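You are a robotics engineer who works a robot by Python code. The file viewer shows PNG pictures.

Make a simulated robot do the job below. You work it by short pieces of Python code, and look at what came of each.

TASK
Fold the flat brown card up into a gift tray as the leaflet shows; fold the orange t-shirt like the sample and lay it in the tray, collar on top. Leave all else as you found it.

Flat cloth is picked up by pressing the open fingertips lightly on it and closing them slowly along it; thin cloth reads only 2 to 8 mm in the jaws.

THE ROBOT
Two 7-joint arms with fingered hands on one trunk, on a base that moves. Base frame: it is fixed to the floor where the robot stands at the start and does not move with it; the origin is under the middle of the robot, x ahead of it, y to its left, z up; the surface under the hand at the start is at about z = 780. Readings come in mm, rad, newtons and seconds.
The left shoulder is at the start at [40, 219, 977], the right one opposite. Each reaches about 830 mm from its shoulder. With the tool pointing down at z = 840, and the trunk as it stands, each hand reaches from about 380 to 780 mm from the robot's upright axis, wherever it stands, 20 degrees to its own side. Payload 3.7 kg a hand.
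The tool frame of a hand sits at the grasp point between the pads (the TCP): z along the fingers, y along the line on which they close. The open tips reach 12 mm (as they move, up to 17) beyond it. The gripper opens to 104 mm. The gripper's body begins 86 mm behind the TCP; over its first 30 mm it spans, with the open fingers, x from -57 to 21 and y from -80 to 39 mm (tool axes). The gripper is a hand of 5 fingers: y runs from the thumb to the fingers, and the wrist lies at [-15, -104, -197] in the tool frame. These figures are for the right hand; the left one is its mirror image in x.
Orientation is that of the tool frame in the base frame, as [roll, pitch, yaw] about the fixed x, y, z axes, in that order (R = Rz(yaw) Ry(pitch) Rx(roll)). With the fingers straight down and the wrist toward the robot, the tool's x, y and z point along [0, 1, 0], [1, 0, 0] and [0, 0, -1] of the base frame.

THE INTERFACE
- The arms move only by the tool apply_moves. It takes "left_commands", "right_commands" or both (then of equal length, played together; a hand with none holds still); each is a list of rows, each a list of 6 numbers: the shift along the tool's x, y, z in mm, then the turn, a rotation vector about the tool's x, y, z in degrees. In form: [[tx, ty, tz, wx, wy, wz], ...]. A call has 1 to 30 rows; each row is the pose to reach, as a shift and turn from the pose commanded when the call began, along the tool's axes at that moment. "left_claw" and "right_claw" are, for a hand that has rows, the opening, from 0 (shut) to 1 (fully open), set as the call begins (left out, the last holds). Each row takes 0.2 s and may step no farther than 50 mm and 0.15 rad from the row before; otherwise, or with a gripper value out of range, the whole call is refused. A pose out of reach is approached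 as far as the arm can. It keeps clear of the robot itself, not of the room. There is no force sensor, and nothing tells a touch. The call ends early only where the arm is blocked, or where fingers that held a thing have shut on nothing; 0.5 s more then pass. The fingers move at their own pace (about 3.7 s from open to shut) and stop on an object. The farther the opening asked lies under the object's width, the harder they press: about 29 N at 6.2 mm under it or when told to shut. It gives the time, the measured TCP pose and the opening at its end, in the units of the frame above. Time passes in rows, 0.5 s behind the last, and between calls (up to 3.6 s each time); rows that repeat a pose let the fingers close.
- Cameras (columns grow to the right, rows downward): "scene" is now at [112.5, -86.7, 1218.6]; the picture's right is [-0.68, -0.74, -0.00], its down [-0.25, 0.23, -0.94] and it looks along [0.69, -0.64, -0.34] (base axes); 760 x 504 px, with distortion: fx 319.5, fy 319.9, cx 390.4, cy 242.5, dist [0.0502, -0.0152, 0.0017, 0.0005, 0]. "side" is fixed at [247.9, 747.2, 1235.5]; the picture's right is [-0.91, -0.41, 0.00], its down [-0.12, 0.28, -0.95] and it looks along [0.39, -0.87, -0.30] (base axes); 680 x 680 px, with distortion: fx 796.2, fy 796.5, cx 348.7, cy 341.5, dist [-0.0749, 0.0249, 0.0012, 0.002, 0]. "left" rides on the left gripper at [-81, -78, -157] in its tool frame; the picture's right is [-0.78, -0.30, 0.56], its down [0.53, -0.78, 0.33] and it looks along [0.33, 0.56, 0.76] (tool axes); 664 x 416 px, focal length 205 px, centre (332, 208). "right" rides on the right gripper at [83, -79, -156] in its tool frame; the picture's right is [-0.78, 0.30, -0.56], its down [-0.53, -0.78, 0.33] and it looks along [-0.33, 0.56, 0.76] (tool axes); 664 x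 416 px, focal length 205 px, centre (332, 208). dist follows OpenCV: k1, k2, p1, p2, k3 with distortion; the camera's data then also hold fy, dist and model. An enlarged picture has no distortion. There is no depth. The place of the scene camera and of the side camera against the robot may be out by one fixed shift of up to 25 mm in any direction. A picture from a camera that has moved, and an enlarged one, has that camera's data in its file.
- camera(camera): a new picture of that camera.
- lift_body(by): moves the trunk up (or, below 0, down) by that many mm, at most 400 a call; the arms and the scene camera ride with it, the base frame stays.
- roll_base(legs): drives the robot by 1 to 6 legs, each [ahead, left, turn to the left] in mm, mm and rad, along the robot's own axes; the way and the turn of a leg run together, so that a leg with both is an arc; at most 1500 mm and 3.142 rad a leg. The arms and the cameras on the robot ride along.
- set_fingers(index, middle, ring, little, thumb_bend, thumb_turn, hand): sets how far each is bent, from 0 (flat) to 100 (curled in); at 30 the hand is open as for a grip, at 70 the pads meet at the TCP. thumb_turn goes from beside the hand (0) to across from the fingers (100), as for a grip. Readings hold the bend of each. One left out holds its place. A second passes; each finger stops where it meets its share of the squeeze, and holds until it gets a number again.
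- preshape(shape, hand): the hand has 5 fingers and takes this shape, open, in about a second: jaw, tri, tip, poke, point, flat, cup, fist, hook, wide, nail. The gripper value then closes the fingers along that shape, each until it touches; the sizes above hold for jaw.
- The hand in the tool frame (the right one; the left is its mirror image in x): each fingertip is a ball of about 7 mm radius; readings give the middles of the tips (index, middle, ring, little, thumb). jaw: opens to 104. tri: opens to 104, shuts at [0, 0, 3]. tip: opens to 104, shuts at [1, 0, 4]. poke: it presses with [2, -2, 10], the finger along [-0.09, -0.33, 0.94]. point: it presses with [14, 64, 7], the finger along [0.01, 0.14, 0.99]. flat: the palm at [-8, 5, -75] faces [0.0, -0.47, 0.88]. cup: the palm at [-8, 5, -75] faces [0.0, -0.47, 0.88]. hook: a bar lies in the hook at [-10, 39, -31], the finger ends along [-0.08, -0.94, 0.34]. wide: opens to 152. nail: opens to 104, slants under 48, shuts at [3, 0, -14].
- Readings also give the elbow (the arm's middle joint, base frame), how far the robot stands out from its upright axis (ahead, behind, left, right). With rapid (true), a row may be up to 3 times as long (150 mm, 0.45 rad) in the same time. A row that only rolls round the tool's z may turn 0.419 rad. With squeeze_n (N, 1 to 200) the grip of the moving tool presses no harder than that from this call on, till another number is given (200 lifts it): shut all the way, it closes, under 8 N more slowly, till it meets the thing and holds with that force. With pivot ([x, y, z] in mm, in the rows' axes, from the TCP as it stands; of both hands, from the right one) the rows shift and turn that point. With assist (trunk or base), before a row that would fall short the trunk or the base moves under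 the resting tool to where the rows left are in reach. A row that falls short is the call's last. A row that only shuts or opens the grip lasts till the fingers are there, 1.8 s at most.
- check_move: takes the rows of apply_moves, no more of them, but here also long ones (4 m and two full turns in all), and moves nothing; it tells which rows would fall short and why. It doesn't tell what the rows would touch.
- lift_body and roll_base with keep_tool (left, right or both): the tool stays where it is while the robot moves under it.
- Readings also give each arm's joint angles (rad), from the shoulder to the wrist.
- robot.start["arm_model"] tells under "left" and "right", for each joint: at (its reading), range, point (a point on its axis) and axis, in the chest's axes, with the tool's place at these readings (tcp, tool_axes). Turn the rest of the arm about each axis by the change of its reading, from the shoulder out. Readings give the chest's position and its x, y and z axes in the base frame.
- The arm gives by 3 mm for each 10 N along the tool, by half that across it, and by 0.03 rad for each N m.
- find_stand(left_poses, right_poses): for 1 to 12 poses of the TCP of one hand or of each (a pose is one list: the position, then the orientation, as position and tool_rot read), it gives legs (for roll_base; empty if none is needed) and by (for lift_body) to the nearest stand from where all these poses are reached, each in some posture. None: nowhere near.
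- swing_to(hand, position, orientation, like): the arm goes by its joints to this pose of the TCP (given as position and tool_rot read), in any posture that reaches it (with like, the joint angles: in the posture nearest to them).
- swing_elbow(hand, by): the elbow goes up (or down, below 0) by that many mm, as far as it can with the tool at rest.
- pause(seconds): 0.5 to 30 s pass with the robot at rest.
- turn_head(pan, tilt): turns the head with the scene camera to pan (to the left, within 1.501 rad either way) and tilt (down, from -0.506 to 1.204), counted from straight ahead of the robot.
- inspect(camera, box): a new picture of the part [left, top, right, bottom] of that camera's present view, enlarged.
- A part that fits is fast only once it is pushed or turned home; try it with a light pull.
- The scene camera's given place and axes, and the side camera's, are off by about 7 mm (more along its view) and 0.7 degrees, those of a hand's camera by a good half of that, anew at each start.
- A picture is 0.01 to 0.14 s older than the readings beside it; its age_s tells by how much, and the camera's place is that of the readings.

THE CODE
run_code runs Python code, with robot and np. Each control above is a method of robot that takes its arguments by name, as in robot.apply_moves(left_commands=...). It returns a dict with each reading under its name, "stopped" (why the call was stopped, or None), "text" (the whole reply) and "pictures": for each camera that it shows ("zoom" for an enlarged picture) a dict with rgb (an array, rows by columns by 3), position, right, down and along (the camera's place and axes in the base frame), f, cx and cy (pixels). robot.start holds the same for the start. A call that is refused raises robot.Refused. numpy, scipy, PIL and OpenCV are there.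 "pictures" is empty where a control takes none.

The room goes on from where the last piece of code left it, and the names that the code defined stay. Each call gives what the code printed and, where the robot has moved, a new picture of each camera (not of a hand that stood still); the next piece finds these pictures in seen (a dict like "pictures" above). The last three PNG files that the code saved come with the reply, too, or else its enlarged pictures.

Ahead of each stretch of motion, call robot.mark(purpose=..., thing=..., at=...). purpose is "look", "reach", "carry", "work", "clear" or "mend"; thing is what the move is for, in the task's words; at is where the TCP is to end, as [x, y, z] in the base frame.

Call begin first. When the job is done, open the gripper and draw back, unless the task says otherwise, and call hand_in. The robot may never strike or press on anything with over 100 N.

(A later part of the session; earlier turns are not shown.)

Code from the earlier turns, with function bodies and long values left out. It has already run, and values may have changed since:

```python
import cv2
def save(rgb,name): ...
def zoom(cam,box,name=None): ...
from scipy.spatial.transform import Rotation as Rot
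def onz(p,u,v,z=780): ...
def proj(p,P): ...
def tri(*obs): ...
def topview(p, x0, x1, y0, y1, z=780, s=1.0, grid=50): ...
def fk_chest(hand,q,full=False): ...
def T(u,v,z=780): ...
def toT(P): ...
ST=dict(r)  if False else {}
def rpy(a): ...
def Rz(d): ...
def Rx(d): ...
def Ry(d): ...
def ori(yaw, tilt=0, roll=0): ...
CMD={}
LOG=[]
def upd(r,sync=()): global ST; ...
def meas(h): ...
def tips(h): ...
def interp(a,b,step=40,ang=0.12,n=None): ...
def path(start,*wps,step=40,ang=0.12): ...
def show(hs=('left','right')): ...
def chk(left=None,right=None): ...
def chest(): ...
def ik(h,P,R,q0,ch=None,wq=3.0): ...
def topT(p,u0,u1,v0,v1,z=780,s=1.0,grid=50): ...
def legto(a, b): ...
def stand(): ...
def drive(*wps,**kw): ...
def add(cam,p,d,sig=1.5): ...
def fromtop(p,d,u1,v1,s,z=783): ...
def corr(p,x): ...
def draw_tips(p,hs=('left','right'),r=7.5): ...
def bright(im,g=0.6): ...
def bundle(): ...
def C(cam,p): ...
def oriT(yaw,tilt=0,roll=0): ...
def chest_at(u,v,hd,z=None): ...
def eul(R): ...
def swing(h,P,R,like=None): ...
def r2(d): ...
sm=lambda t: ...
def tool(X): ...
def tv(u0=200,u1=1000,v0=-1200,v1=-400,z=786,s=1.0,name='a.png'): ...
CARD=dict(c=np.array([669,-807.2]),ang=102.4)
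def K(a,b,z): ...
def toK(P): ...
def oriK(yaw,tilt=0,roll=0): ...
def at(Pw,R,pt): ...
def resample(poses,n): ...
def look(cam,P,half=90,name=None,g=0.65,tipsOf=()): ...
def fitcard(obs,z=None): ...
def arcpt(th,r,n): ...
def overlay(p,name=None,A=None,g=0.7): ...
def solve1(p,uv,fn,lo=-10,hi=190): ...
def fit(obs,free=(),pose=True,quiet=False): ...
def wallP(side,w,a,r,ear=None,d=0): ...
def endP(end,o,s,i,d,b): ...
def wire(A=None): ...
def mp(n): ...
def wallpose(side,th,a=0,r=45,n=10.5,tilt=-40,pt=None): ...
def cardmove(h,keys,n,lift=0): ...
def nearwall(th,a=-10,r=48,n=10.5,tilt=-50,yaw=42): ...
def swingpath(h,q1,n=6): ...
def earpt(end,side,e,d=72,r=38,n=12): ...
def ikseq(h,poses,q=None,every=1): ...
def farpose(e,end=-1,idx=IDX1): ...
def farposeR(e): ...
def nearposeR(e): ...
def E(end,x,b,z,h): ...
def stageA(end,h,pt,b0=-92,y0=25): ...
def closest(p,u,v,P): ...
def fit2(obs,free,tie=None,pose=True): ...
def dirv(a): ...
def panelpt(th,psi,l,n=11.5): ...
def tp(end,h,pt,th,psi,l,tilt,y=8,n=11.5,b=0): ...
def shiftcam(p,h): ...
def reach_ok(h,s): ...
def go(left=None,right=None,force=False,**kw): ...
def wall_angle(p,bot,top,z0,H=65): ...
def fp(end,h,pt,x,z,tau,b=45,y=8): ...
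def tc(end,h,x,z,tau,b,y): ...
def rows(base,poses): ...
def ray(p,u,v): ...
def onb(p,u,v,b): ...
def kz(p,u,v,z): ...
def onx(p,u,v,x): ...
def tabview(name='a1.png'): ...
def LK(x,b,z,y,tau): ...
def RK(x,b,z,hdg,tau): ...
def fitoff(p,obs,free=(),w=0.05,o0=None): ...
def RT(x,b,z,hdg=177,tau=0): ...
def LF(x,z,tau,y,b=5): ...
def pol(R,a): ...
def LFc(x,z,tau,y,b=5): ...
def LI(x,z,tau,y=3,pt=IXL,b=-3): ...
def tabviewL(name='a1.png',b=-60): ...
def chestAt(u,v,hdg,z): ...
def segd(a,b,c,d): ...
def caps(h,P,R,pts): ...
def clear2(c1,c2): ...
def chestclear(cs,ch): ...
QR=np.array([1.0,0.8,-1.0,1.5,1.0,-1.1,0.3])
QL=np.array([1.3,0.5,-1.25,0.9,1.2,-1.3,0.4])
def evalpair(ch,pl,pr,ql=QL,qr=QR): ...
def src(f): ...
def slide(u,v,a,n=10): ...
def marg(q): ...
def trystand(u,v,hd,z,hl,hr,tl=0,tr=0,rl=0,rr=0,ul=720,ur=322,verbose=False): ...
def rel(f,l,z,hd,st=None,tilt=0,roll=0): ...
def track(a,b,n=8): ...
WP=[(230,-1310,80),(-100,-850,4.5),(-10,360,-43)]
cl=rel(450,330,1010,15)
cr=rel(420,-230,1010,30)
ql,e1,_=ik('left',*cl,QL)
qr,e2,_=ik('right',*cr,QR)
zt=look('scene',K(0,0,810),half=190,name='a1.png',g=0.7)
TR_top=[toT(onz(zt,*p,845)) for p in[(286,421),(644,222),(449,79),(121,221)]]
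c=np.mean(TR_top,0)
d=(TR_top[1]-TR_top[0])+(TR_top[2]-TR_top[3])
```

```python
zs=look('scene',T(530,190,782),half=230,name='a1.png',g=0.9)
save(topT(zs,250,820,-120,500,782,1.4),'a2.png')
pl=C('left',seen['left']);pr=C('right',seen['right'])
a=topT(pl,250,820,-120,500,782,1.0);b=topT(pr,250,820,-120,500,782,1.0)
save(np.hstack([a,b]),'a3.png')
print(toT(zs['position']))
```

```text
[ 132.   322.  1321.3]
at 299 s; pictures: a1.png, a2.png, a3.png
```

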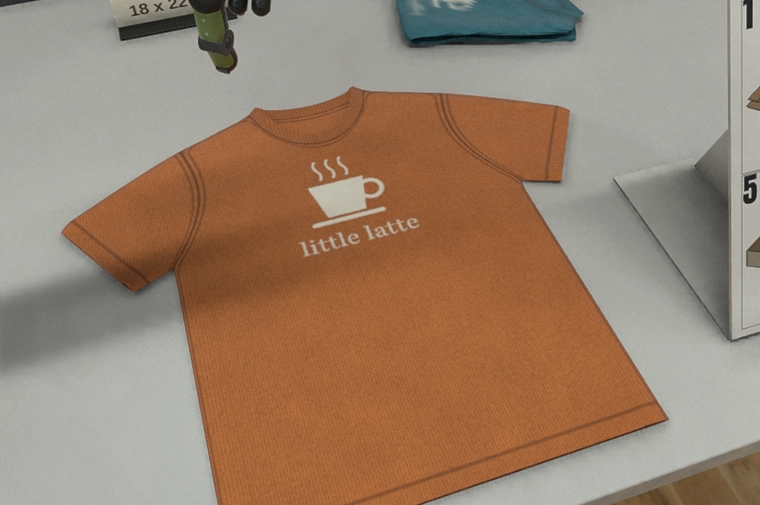

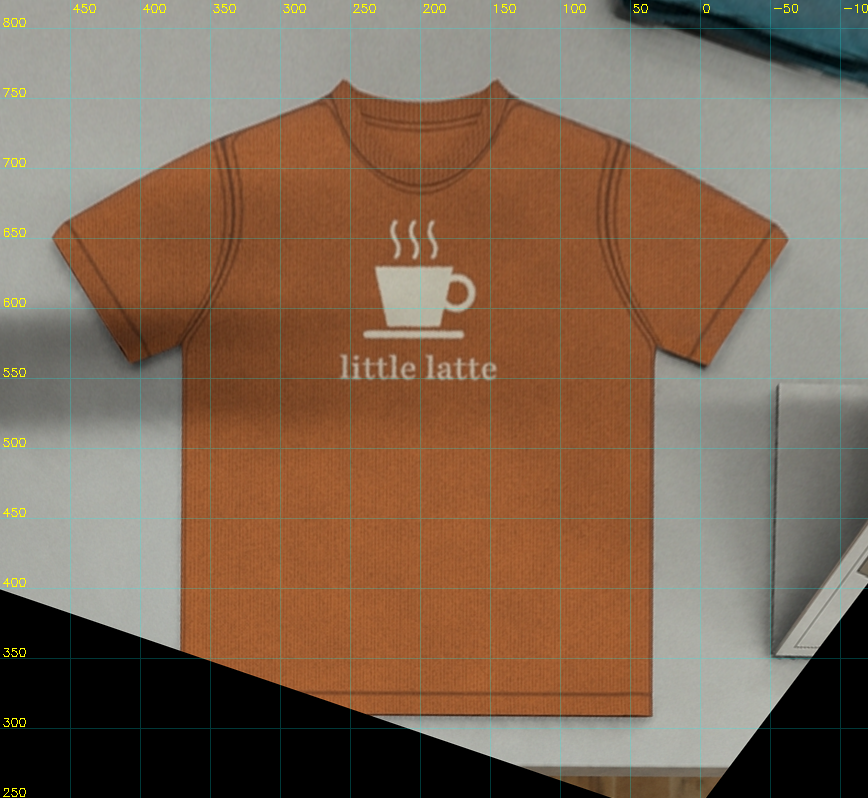

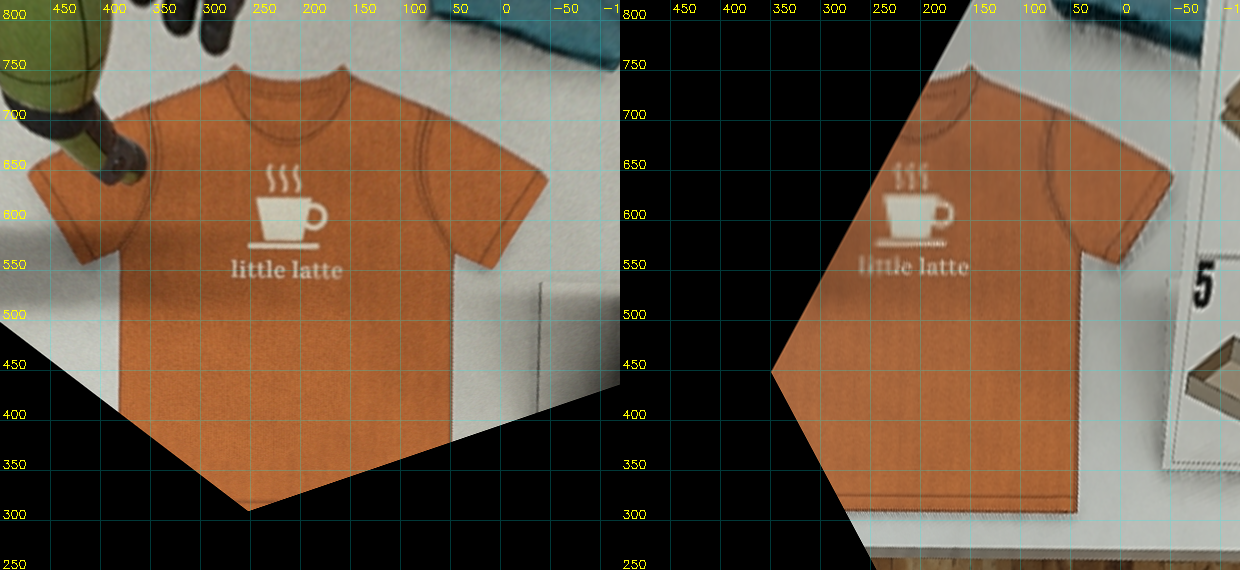

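```python
VC=206
keys=[(VC-86,786),(VC+118,980),(VC+86,786),(VC-118,980)]
u,v,hd=stand()
for hl,hr in[(-10,8),(0,0)]:
    print(hl,hr);trystand(u,v,hd,1128,hl,hr,ul=722,ur=335,verbose=True)
def foldpath(sg,hl=-10,hr=5,ul=722,ur=335):
    v0=VC+sg*86;v1=v0-sg*205
    out={}
    for h,uu,hh in(('left',ul,hl),('right',ur,hr)):
        R=oriT(hh);out[h]=path(CMD[h],(T(uu,v0,860),R,100),(T(uu,v0,788),R,100),(T(uu,v1,985),R,50),(T(uu,v0,790),R,100),ang=0.3)
    return out
for sg in(1,-1):
    o=foldpath(sg);n=max(len(o['left']),len(o['right']))
    print(len(o['left']),len(o['right']))
    for h in o: print(sg,h,robot.check_move(**{h+'_commands':rows(CMD[h],o[h])})['text'][:420].split('\n')[0])
```

```text
-10 8
120 786 [1.18, 0.55, -1.29, 0.99, 0.66, -1.14, 1.18] 0.0 [0.84, 0.41, -1.26, 1.95, 0.65, -1.2, 0.48] 0.0 218 140
324 980 [1.34, 1.22, -1.12, 1.66, 0.97, -1.45, 0.98] 0.0 [1.15, -0.28, -1.19, 2.02, 0.74, -1.87, 0.96] 0.0 21 23
292 786 [1.01, 1.08, -1.26, 1.51, 0.71, -1.09, 1.23] 0.0 [0.87, 0.02, -1.56, 1.95, 0.4, -1.41, 0.92] 0.0 141 27
88 980 [1.51, 0.48, -1.23, 0.96, 0.79, -1.45, 1.01] 0.0 [1.21, 0.39, -1.0, 2.02, 1.09, -1.53, 0.5] 0.0 208 162
0 0
120 786 [1.2, 0.49, -1.32, 0.92, 0.64, -1.23, 1.34] 0.0 [0.81, 0.38, -1.25, 1.98, 0.54, -1.28, 0.63] 0.0 207 139
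324 980 [1.38, 1.18, -1.16, 1.65, 0.91, -1.56, 1.15] 0.0 [1.11, -0.33, -1.19, 2.01, 0.64, -1.99, 1.04] 0.0 16 27
292 786 [1.05, 1.04, -1.29, 1.5, 0.67, -1.21, 1.4] 0.0 [0.85, -0.02, -1.57, 1.95, 0.32, -1.51, 1.04] 0.0 132 35
88 980 [1.53, 0.42, -1.26, 0.88, 0.76, -1.52, 1.16] 0.0 [1.19, 0.35, -0.99, 2.05, 0.99, -1.62, 0.65] 0.0 191 161
13 15
1 left every row is in reach
1 right every row is in reach
13 14
-1 left every row is in reach
-1 right every row is in reach
at 299 s; pictures: scene, side
```

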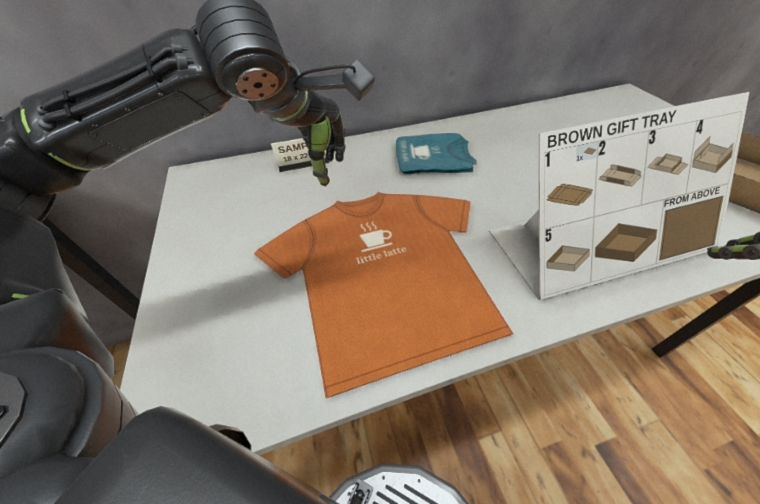

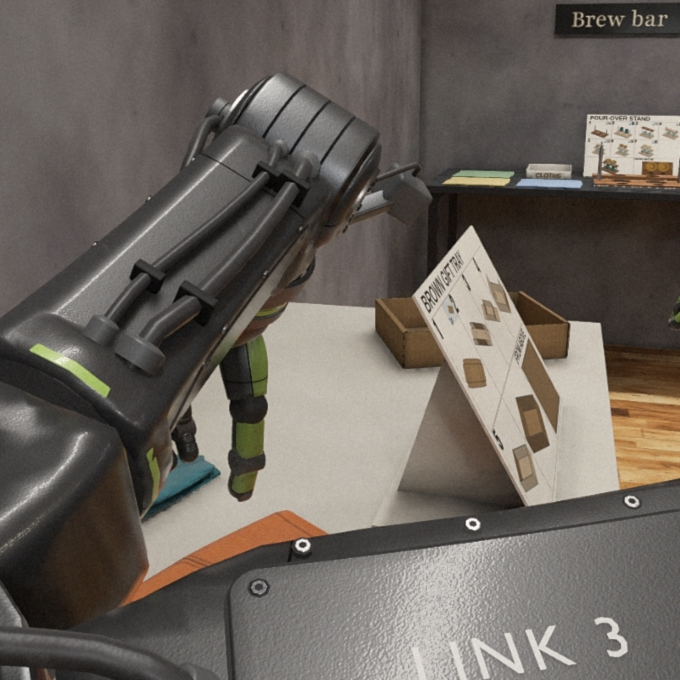

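```python
def curve(a,mid,b,n):
    # smooth path from pose a to pose b, bent towards the point mid
    (P0,R0_),(P1,R1)=a,b;rv=Rot.from_matrix(R0_.T@R1).as_rotvec();out=[]
    for t in sm(np.arange(1,n+1)/n):
        out.append(((1-t)**2*P0+2*t*(1-t)*np.array(mid)+t*t*P1,R0_@Rot.from_rotvec(rv*t).as_matrix()))
    return out
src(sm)
RL1=oriT(-15,6);RR1=oriT(3,-6)
L=curve(CMD['left'],T(712,135,930),(T(717,128,812),RL1),13)
Rr=curve(CMD['right'],T(310,105,950),(T(328,124,812),RR1),13)
print(max(np.linalg.norm(a[0]-b[0]) for a,b in zip(Rr,Rr[1:])))
print(robot.check_move(left_commands=rows(CMD['left'],L),right_commands=rows(CMD['right'],Rr))['text'][:200])
robot.mark(purpose='reach',thing='orange t-shirt',at=[float(x) for x in Rr[-1][0]])
r=go(L,Rr,lc=0.42,rc=0.45,force=True)
zl=look('left',meas('left')[0]+[0,0,-25],half=80,name='a1.png',g=0.9,tipsOf=('left',))
zr=look('right',meas('right')[0]+[0,0,-25],half=80,name='a2.png',g=0.9,tipsOf=('right',))
```

```text
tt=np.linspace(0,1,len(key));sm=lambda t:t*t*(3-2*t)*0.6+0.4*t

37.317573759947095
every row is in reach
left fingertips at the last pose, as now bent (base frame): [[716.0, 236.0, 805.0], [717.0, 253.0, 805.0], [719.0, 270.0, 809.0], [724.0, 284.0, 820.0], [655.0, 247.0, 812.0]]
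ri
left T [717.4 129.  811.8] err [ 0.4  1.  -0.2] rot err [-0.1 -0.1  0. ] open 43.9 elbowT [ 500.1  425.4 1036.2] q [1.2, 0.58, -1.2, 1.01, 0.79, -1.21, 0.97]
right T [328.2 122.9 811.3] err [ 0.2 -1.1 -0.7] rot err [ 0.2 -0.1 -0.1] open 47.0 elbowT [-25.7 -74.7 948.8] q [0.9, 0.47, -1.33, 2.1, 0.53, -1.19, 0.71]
at 303 s; pictures: scene, right, left, side, a1.png, a2.png
```

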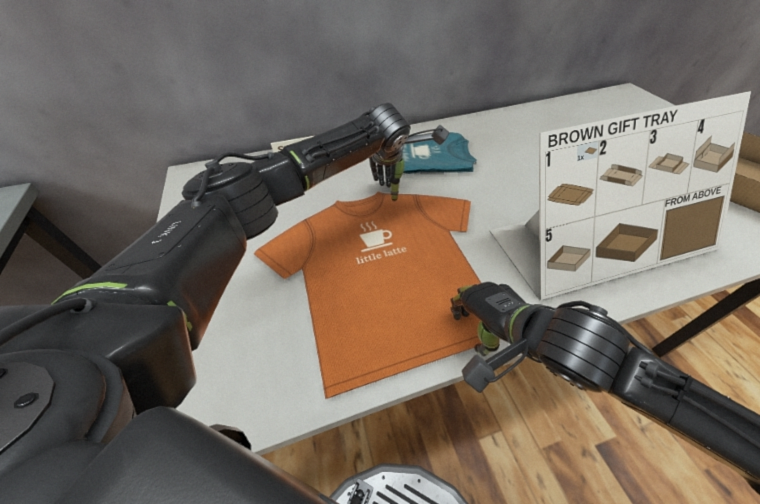

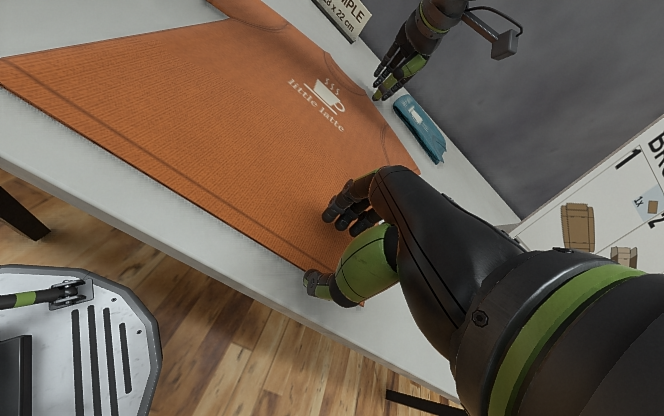

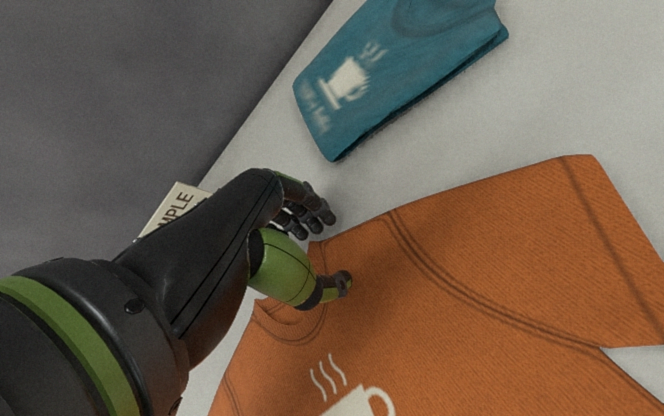

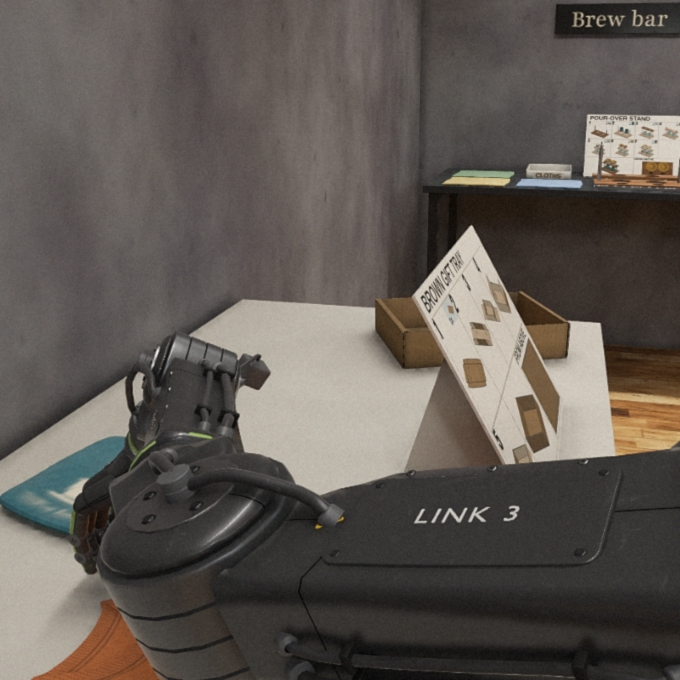

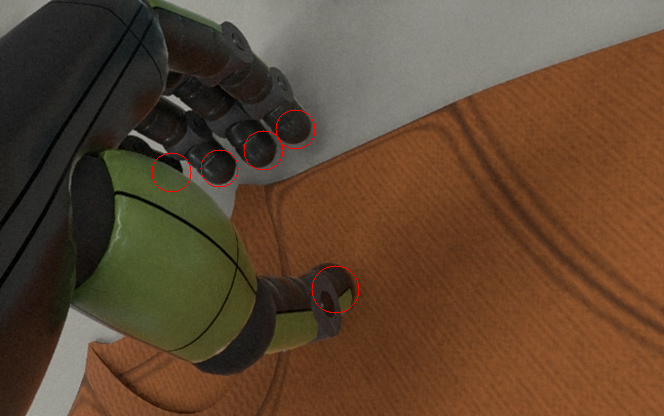

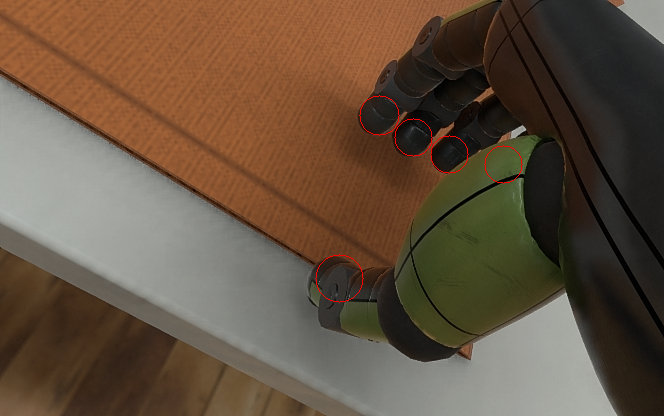

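```python
def toptips(h,p,u0,u1,v0,v1,z=783,s=3.0,grid=20):
    im=np.ascontiguousarray(topT(p,u0,u1,v0,v1,z,s,grid))
    for t in tips(h):
        t=toT(t);cv2.circle(im,(int((v1-t[1])*s),int((u1-t[0])*s)),int(7*s),(255,0,0),1)
    return im
pl2=C('left',robot.camera(camera='left')['pictures']['left']);pr2=C('right',robot.camera(camera='right')['pictures']['right'])
save(np.hstack([toptips('left',pl2,560,790,-60,290,783,2.2),toptips('right',pr2,250,480,20,390,783,2.2)]),'a1.png')
zh=look('right',T(308,170,782),half=25,name='a2.png',g=0.7)
# same-camera triangulation of table height
print('L sleeve corner',toT(tri([(pl,467,107),(pl2,593,155)])[0]) if False else '')
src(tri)
```

```text
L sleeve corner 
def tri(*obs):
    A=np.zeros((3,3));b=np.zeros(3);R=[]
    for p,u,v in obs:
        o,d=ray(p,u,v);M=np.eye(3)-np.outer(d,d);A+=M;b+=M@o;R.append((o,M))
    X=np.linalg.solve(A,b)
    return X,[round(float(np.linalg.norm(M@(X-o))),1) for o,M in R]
at 303 s; pictures: a1.png, a2.png
```

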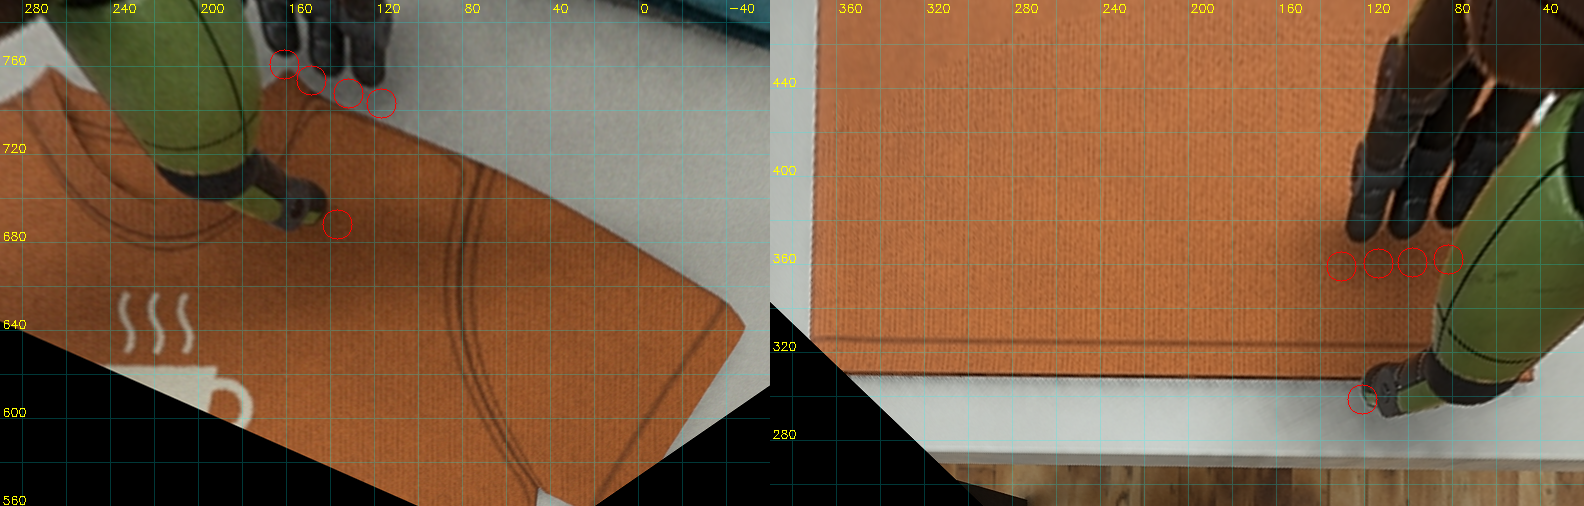

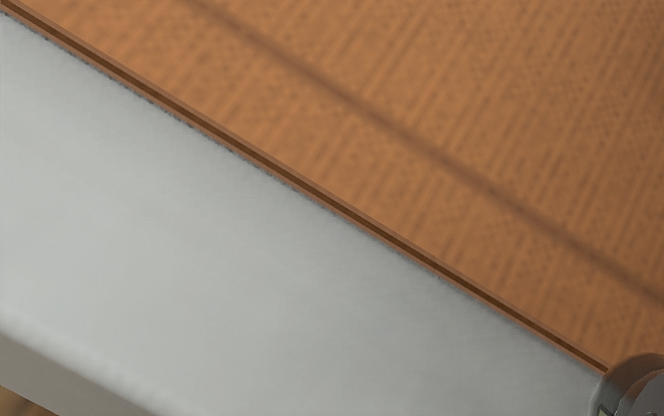

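```python
L=path(CMD['left'],(T(718,123,800),None,12),(T(718,123,789),None,4))
Rr=path(CMD['right'],(T(328,127,800),None,12),(T(328,127,788.5),None,4))
robot.mark(purpose='reach',thing='orange t-shirt',at=[float(x) for x in Rr[-1][0]])
r=go(L,Rr)
for h in('left','right'): print(ST[h+'_bend'],np.round([toT(t) for t in tips(h)],1).tolist())
zl=look('left',meas('left')[0]+[0,0,-5],half=50,name='a1.png',g=0.7)
zr=look('right',meas('right')[0]+[0,0,-5],half=50,name='a2.png',g=0.7)
```

```text
left T [719.3 123.3 793.2] err [1.3 0.3 4.2] rot err [-0.7 -0.2  0. ] open 44.1 elbowT [ 494.9  414.  1032. ] q [1.19, 0.55, -1.24, 0.93, 0.78, -1.14, 0.98]
right T [328.  126.3 794.6] err [ 0.  -0.7  6.1] rot err [ 0.2 -0.1 -0.2] open 47.2 elbowT [-27.9 -69.6 942.1] q [0.86, 0.47, -1.35, 2.06, 0.49, -1.15, 0.7]
[54.0, 54.0, 53.0, 53.0, 53.0, 100.0] [[744.9, 110.2, 788.1], [749.3, 126.7, 788.4], [755.2, 142.7, 791.0], [762.3, 155.0, 802.3], [689.6, 130.9, 793.1]]
[52.0, 52.0, 52.0, 52.0, 51.0, 100.0] [[358.9, 133.7, 793.1], [360.2, 116.6, 792.9], [360.8, 101.4, 797.3], [361.9, 84.8, 810.3], [298.4, 125.1, 789.4]]
at 304 s; pictures: scene, right, left, side, a1.png, a2.png
```

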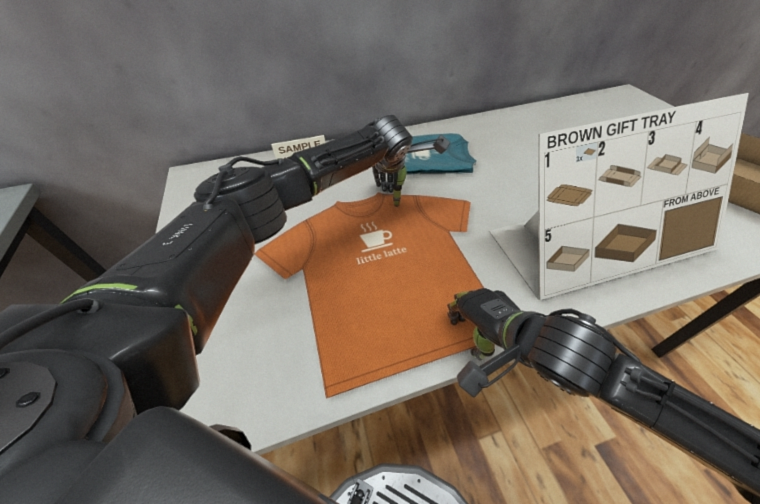

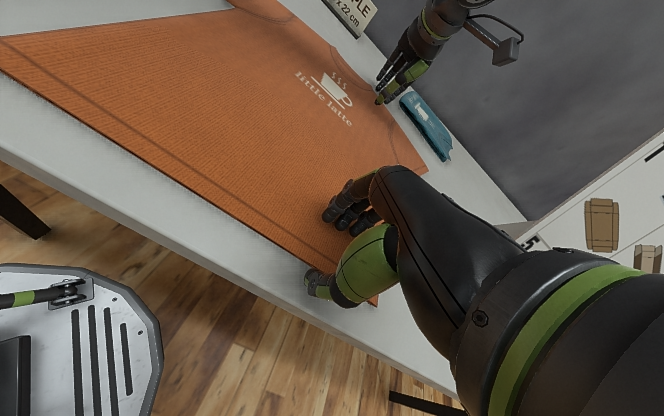

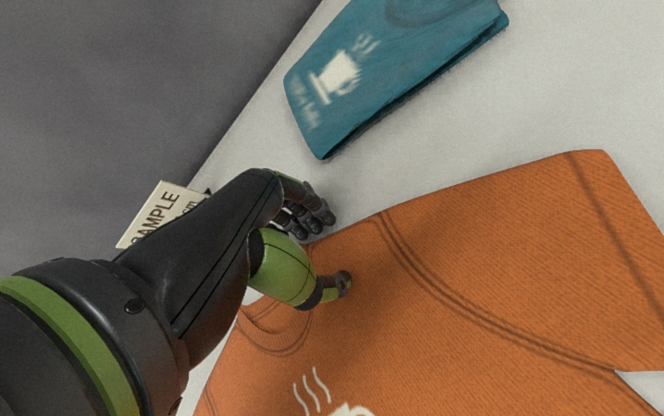

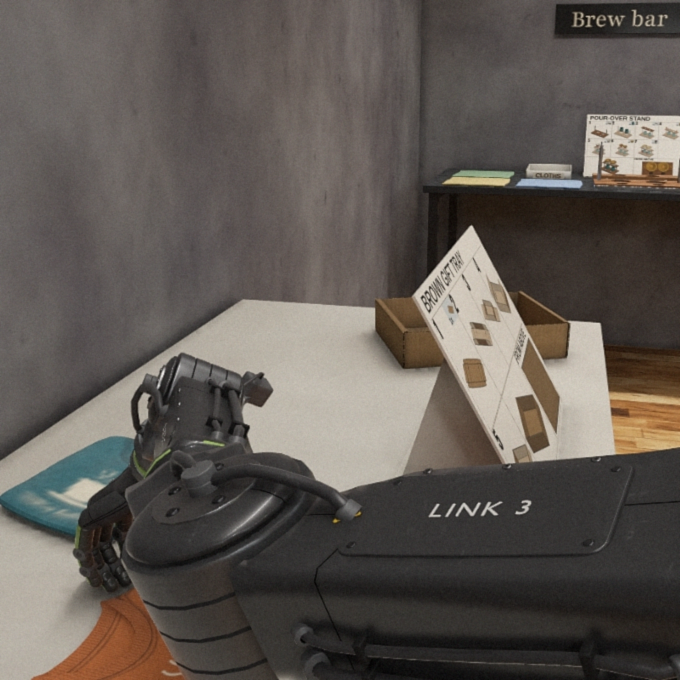

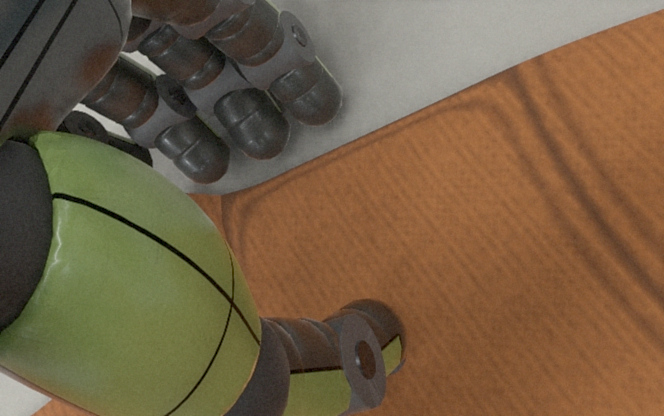

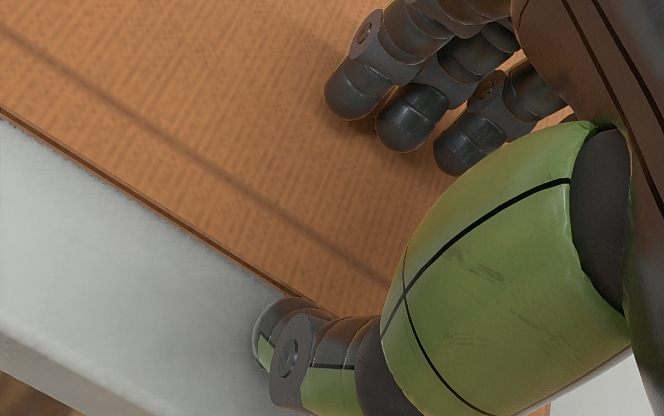

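```python
for h in('left','right'):
    print(h,ST[h+'_fingertips']);P,R=meas(h);print('tilt',np.degrees(np.arcsin(-R[2,1])),'roll',np.degrees(np.arcsin(R[2,0])))
print([l for l in LOG[-2].split('\n') if 'fingertips' in l])
```

```text
left [[-6.0, 28.5, 2.5], [11.1, 28.4, 2.1], [28.1, 29.7, -0.7], [41.7, 32.3, -12.3], [-0.3, -30.5, 2.9]]
tilt 5.305125701617847 roll -0.2291831180523287
right [[5.7, 30.9, 4.6], [-11.4, 31.2, 4.9], [-26.7, 31.4, 0.5], [-43.3, 32.9, -12.4], [0.5, -30.0, 2.2]]
tilt -5.763522934613271 roll -0.11459155902616462
['left_fingertips: [[-5.4, 28.7, 4.6], [10.2, 28.8, 4.4], [28.1, 29.7, -0.7], [41.7, 32.3, -12.3], [-0.3, -30.5, 2.9]]', 'right_fingertips: [[5.7, 30.9, 4.6], [-11.4, 31.2, 4.9], [-26.7, 31.4, 0.5], [-43.3, 32.9, -12.4], [-0.7, -30.2, 3.2]]']
at 304 s; pictures: none, as the robot has not moved
```

```python
def scoop(h,pin,hd,g0,inner,k,cap=13,n=9,roll=0):
    # pin: T coords of the pinning tip's middle; inner: 'f' fingers pin / 't' thumb pins; k = 2 g sin(tilt)
    out=[]
    for i in range(1,n+1):
        g=max(9.5,g0-2.8*i);th=min(cap,np.degrees(np.arcsin(k/2/g)))
        if inner=='f': out.append(at(T(*pin),oriT(hd,-th,roll),[0,g,4.5]))
        else: out.append(at(T(*pin),oriT(hd,th,roll),[0,-g,3.0]))
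    return out
L=scoop('left',(689.5,130.5,788.5),-15,30,'t',2.4)
Rr=scoop('right',(359.5,128.5,790.3),3,31,'f',4.2)
print([toT(p).tolist() for p,_ in L]);print([toT(p).tolist() for p,_ in Rr])
robot.mark(purpose='reach',thing='orange t-shirt',at=[float(x) for x in Rr[-1][0]])
r=go(L,Rr,lc=0.0,rc=0.0,squeeze_n=20)
for h in('left','right'): print(ST[h+'_bend'],np.round([toT(t) for t in tips(h)],1).tolist())
zl=look('left',meas('left')[0]+[0,0,-5],half=50,name='a1.png',g=0.7)
zr=look('right',meas('right')[0]+[0,0,-5],half=50,name='a2.png',g=0.7)
```

```text
[[715.8754445207138, 123.4327209406629, 790.2970790278139], [713.1825838228591, 124.15427078998258, 790.2963697465694], [710.4927630758312, 124.87500608693318, 790.295366792602], [707.8073393937146, 125.59456319389173, 790.2938823998873], [705.1286185718426, 126.31232427486073, 790.2915506012769], [702.4608590507089, 127.02714828414899, 790.2875775863918], [699.8128916749931, 127.73666900405598, 790.2799626700335], [698.9688290196754, 127.96283491090962, 790.2759702437972], [698.9688290196754, 127.96283491090962, 790.2759702437972]]
[[331.0821928745223, 127.01068583645994, 792.6875052882516], [333.8501131577663, 127.15574639173724, 792.6845937216387], [336.6110478564568, 127.3004408480411, 792.6805309516027], [339.362042107212, 127.44461434754359, 792.674618502599], [342.09820343920376, 127.58801048671343, 792.6655341012793], [344.8108058308003, 127.73017195413483, 792.6505189723435], [347.4826349761851, 127.87019658626818, 792.6229906466539], [349.2543358965029, 127.96304749705575, 792.5886784588254], [349.2543358965029, 127.96304749705575, 792.5886784588254]]
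left T [699.3 127.9 791.8] err [ 0.3 -0.   1.5] rot err [-0.1 -0.3 -0.1] open 0.0 elbowT [ 497.2  426.7 1029. ] q [1.17, 0.58, -1.23, 1.04, 0.79, -1.2, 1.02]
right T [349.1 126.9 795.2] err [-0.1 -1.   2.6] rot err [ 0.2  0.2 -0.2] open 0.0 elbowT [-35.  -62.3 930.9] q [0.81, 0.46, -1.33, 2.04, 0.38, -1.03, 0.71]
[70.0, 71.0, 72.0, 72.0, 70.0, 100.0] [[698.9, 119.9, 788.0], [703.6, 138.6, 786.8], [707.9, 154.7, 791.6], [712.4, 168.4, 803.4], [688.5, 130.9, 789.1]]
[70.0, 71.0, 72.0, 72.0, 70.0, 100.0] [[353.1, 133.8, 791.8], [352.6, 116.0, 791.5], [350.6, 99.2, 795.4], [350.5, 83.7, 808.5], [342.2, 126.9, 790.6]]
at 307 s; pictures: scene, right, left, side, a1.png, a2.png
```

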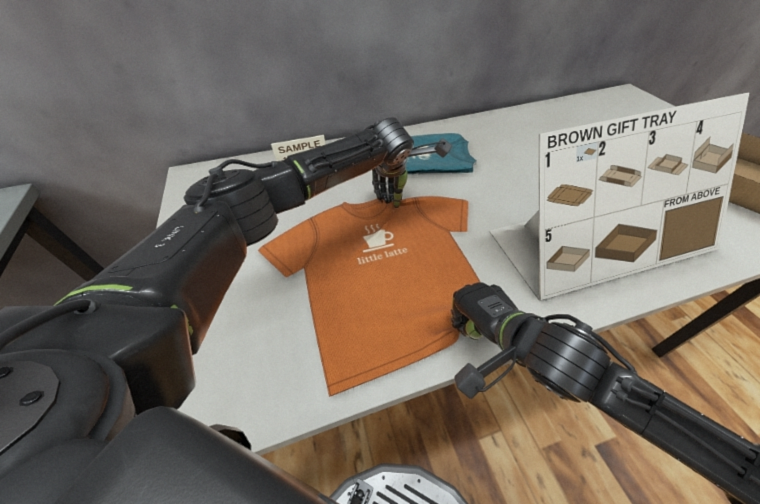

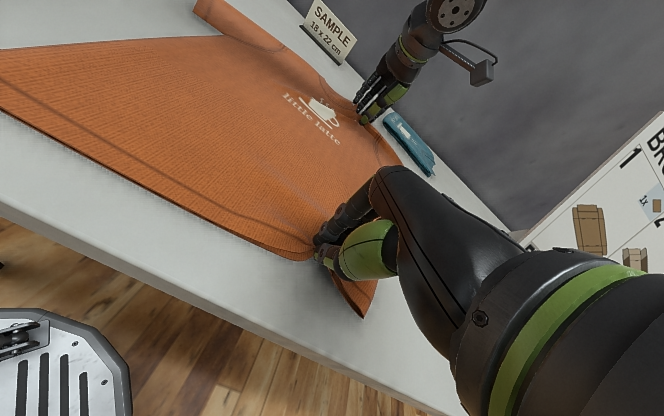

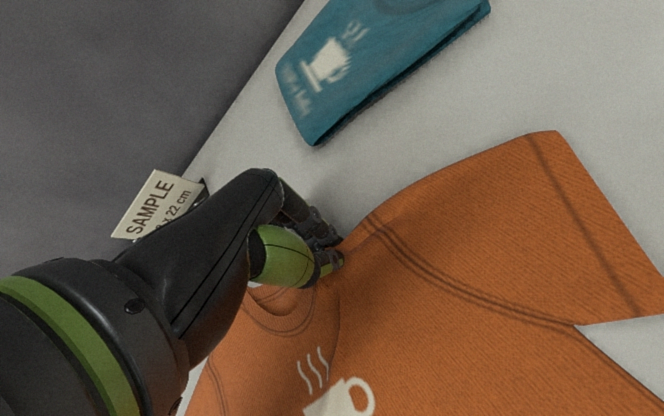

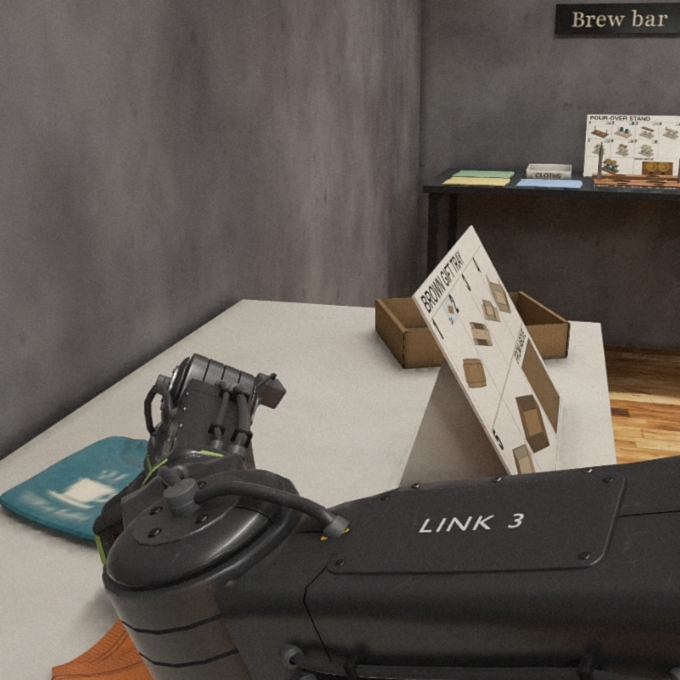

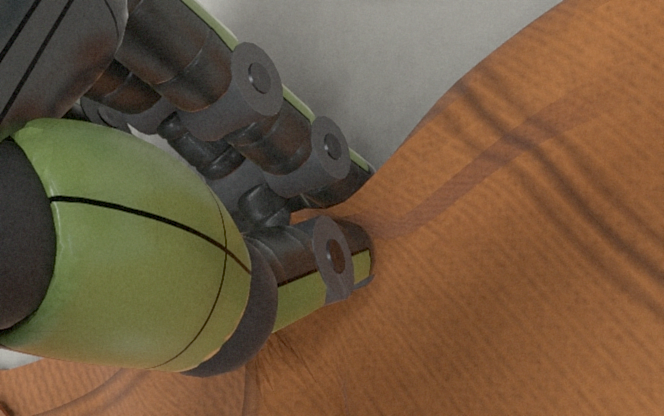

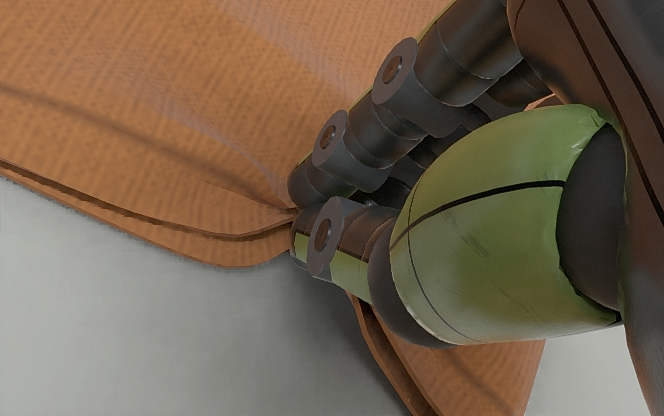

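```python
PT=np.array([0,0,5.])
def pinchpt(h): P,R=CMD[h];return toT(P+R@PT)
def tiltof(h): return float(np.degrees(np.arcsin(-CMD[h][1][2,1])))
PL0,PR0=pinchpt('left'),pinchpt('right');tl0,tr0=tiltof('left'),tiltof('right');print(PL0,PR0,tl0,tr0)
zs1=look('scene',T(530,190,782),half=230,g=0.9);save(topT(zs1,250,820,-120,500,782,1.2),'a3.png')
def peel(H,sg,dl=0,dr=0,rl=0,rr=0,k=1.03):
    # sg: direction of travel in v while rising
    w=min(1,H/80)
    return (at(T(PL0[0]+dl,PL0[1]+sg*k*H,PL0[2]+H),oriT(-15,tl0*(1-w),rl),PT),
            at(T(PR0[0]+dr,PR0[1]+sg*k*H,PR0[2]+H),oriT(3,tr0*(1-w),rr),PT))
ps=[peel(H,1,k=k) for H,k in((8,0.3),(20,0.65),(35,0.85),(50,0.95))]
robot.mark(purpose='work',thing='orange t-shirt',at=[float(x) for x in ps[-1][1][0]])
r=go([p[0] for p in ps],[p[1] for p in ps])
zl=look('left',meas('left')[0]+[0,0,-15],half=70,name='a1.png',g=0.7)
zr=look('right',meas('right')[0]+[0,0,-15],half=70,name='a2.png',g=0.7)
```

```text
[698.4 128.1 785.3] [350.4 128.  787.7] 7.256747307536782 -12.770866625235122
left T [698.9 177.  839.6] err [ 0.3  1.4 -0.7] rot err [-0.1 -0.3 -0.1] open 0.0 elbowT [ 509.2  492.7 1042.9] q [1.17, 0.8, -1.2, 1.38, 0.76, -1.29, 1.1]
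right T [349.9 175.  842.2] err [-0.1 -0.5 -0.5] rot err [ 0.2  0.1 -0.1] open 0.0 elbowT [ 32.1 -50.  951. ] q [0.94, 0.28, -1.32, 2.08, 0.53, -1.36, 0.78]
at 309 s; pictures: scene, right, left, side, a3.png, a1.png, a2.png
```

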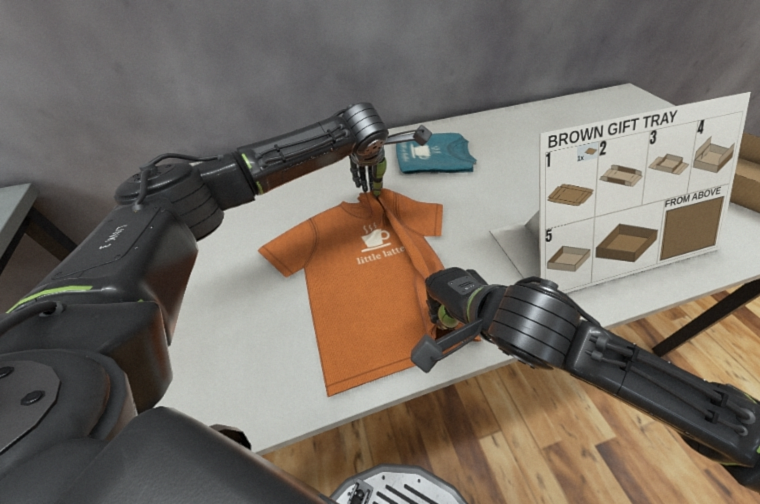

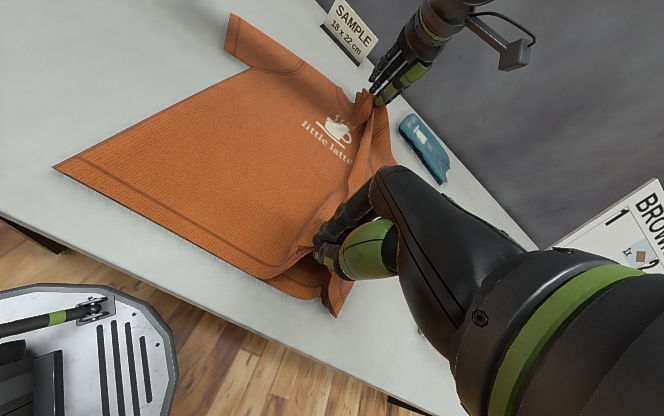

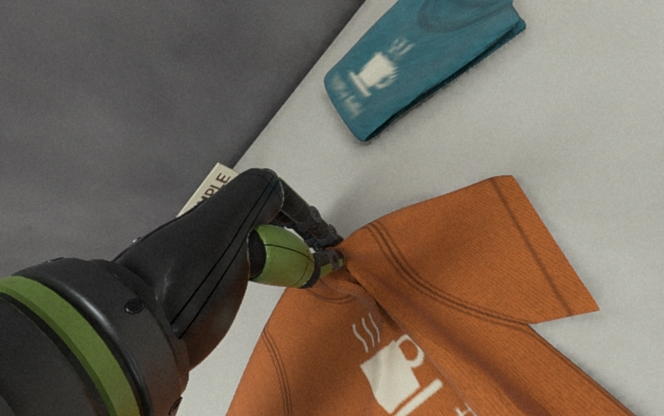

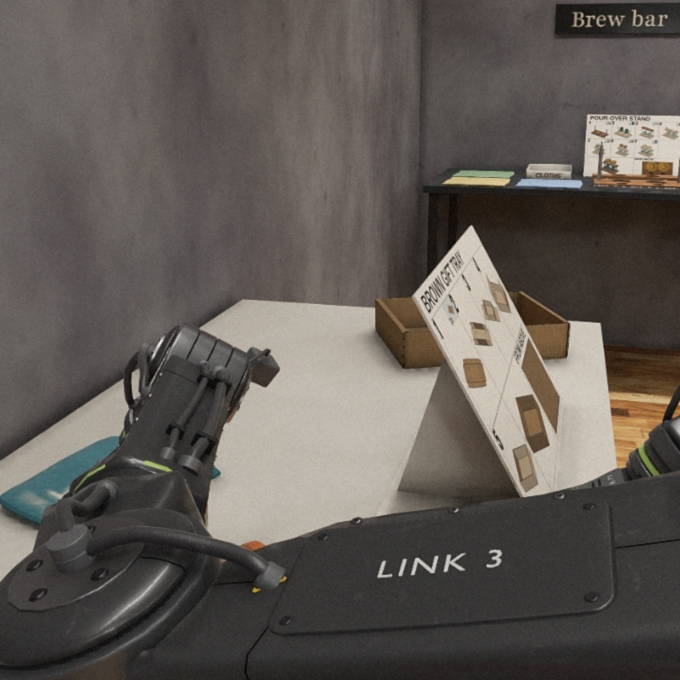

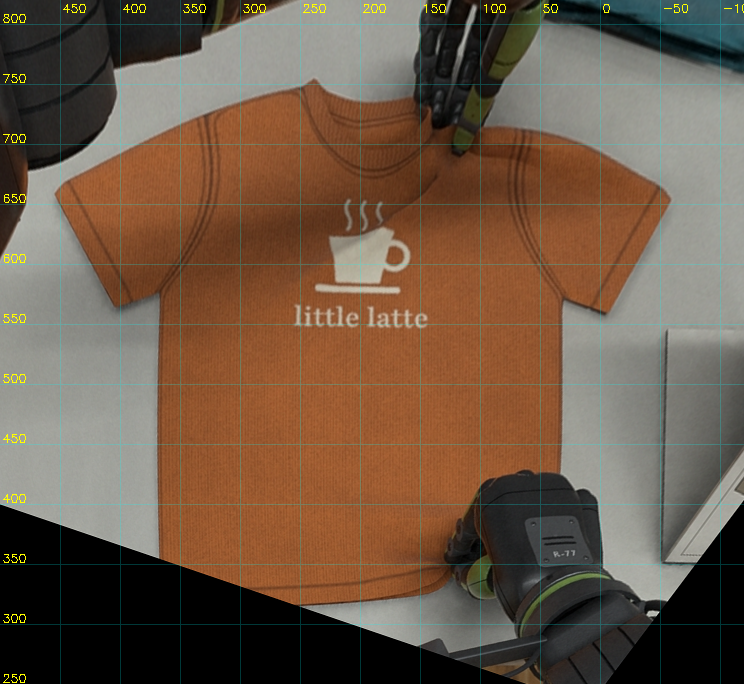

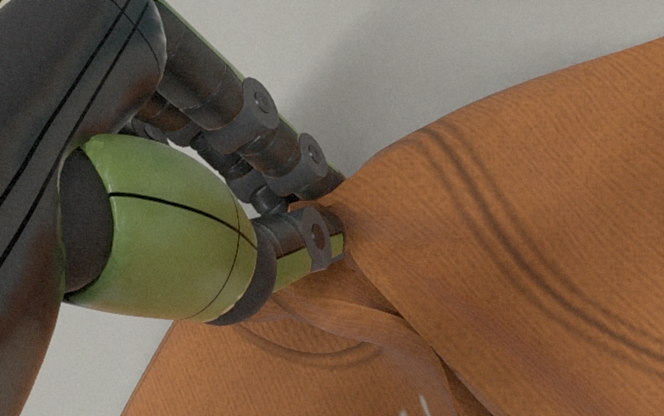

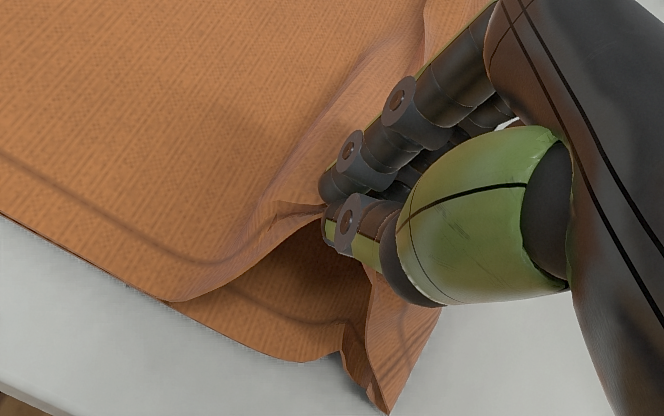

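```python
z1=look('scene',T(530,160,810),half=170,name='a1.png',g=0.75)
z2=look('right',T(560,200,810),half=130,name='a2.png',g=0.7)
z3=look('right',T(345,178,825),half=28,name='a3.png',g=0.55)
print(ST['right_fingertips'],ST['left_fingertips'])
```

```text
[[6.0, 2.4, 4.5], [-10.1, 2.0, 4.8], [-27.8, 0.0, -0.3], [-43.2, 1.9, -13.3], [-1.3, -6.2, 2.8]] [[-5.6, 1.9, 4.1], [11.0, 1.4, 4.9], [27.5, -0.1, -0.6], [42.4, 0.8, -12.0], [1.3, -10.3, 3.4]]
at 309 s; pictures: a1.png, a2.png, a3.png
```

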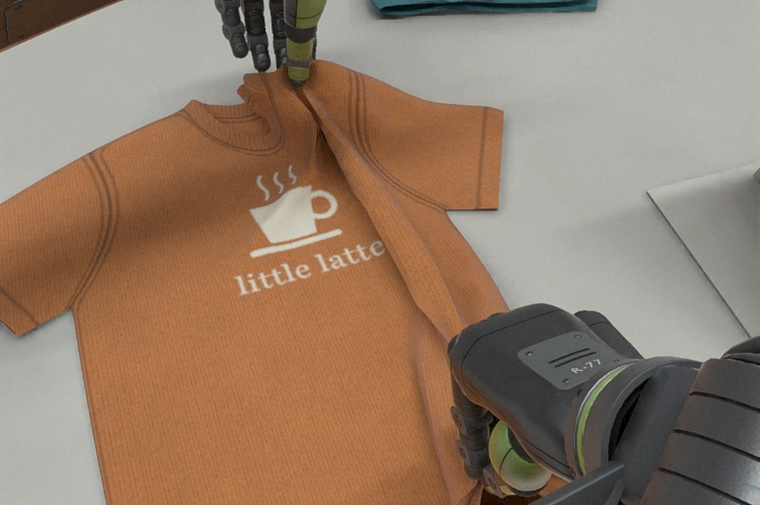

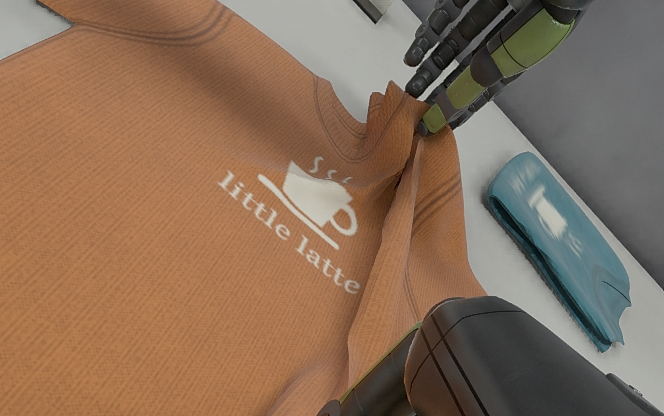

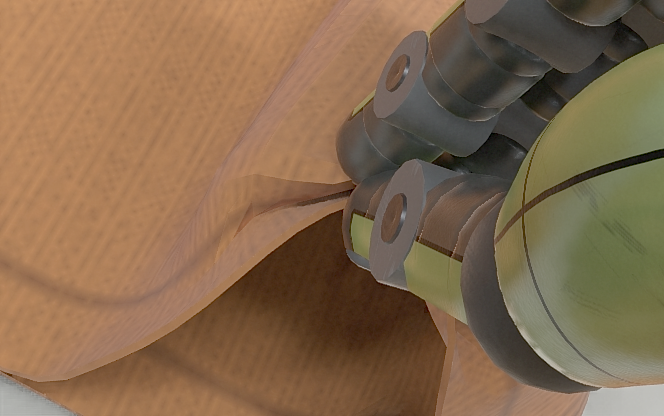

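```python
pr3=C('right',robot.camera(camera='right')['pictures']['right'])
zr=look('right',T(330,140,790),half=100,g=0.7)
save(bright(topT(zr,270,420,20,260,784,4,20),0.7),'a1.png')
ch=chest();q=np.array(ST['right_joint angles'])
for hd,tl,v_,z_ in[(30,0,124,830),(60,0,124,830),(90,0,124,794),(90,0,240,900),(90,0,335,995),(90,-25,335,995),(90,-35,130,800),(90,0,294,794),(90,0,85,995),(90,30,290,800)]:
    q,e,pp=ik('right',T(322,v_,z_),oriT(hd,tl),q,wq=1.0);print(hd,tl,v_,z_,np.round(q,2).tolist(),round(e,1),'elbow',toT(pp[3]),'wrist',toT(pp[5]),round(chestclear(caps('right',T(322,v_,z_),oriT(hd,tl),pp),ch)))
```

```text
30 0 124 830 [0.98, 0.47, -1.24, 1.96, 1.06, -1.14, 0.06] 0.0 elbow [-11.4 -84.6 973.8] wrist [ 239.1   58.8 1027.3] 140
60 0 124 830 [1.0, 0.39, -1.18, 1.75, 1.45, -1.26, -0.64] 0.0 elbow [ 12.6 -76.  974.9] wrist [ 282.8   26.1 1027.3] 180
90 0 124 794 [1.01, 0.24, -1.22, 1.45, 1.62, -1.48, -1.26] 0.0 elbow [ 52.9 -51.2 970.3] wrist [337.   19.6 991.3] 198
90 0 240 900 [1.14, 0.06, -1.2, 1.67, 1.64, -1.49, -0.82] 0.0 elbow [ 110.1  -25.5 1003.6] wrist [ 337.   135.6 1097.3] 151
90 0 335 995 [1.32, -0.2, -1.14, 1.65, 1.68, -1.5, -0.53] 0.0 elbow [ 172.    26.9 1060.2] wrist [ 337.   230.6 1192.3] 90
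90 -25 335 995 [1.04, -0.08, -1.01, 1.69, 1.8, -1.37, -0.74] 0.0 elbow [128.8  15.9 978.3] wrist [ 337.   157.  1129.7] 111
90 -35 130 800 [0.82, 0.15, -0.89, 1.03, 1.94, -1.71, -1.64] 0.0 elbow [ 49.7 -12.2 922.9] wrist [337.  -68.7 901.7] 159
90 0 294 794 [0.8, -0.07, -1.19, 1.58, 1.28, -1.51, -0.92] 0.0 elbow [ 93.2  45.7 913.7] wrist [337.  189.6 991.3] 118
90 0 85 995 [1.22, 0.16, -0.8, 1.45, 1.73, -1.92, -1.03] 0.0 elbow [  92.7  -56.6 1033.7] wrist [ 337.   -19.4 1192.3] 213
90 30 290 800 [1.0, -0.27, -1.46, 1.55, 1.07, -1.69, -0.61] 0.0 elbow [155.1  74.2 969. ] wrist [ 337.   298.2 1023. ] 60
at 309 s; pictures: a1.png
```

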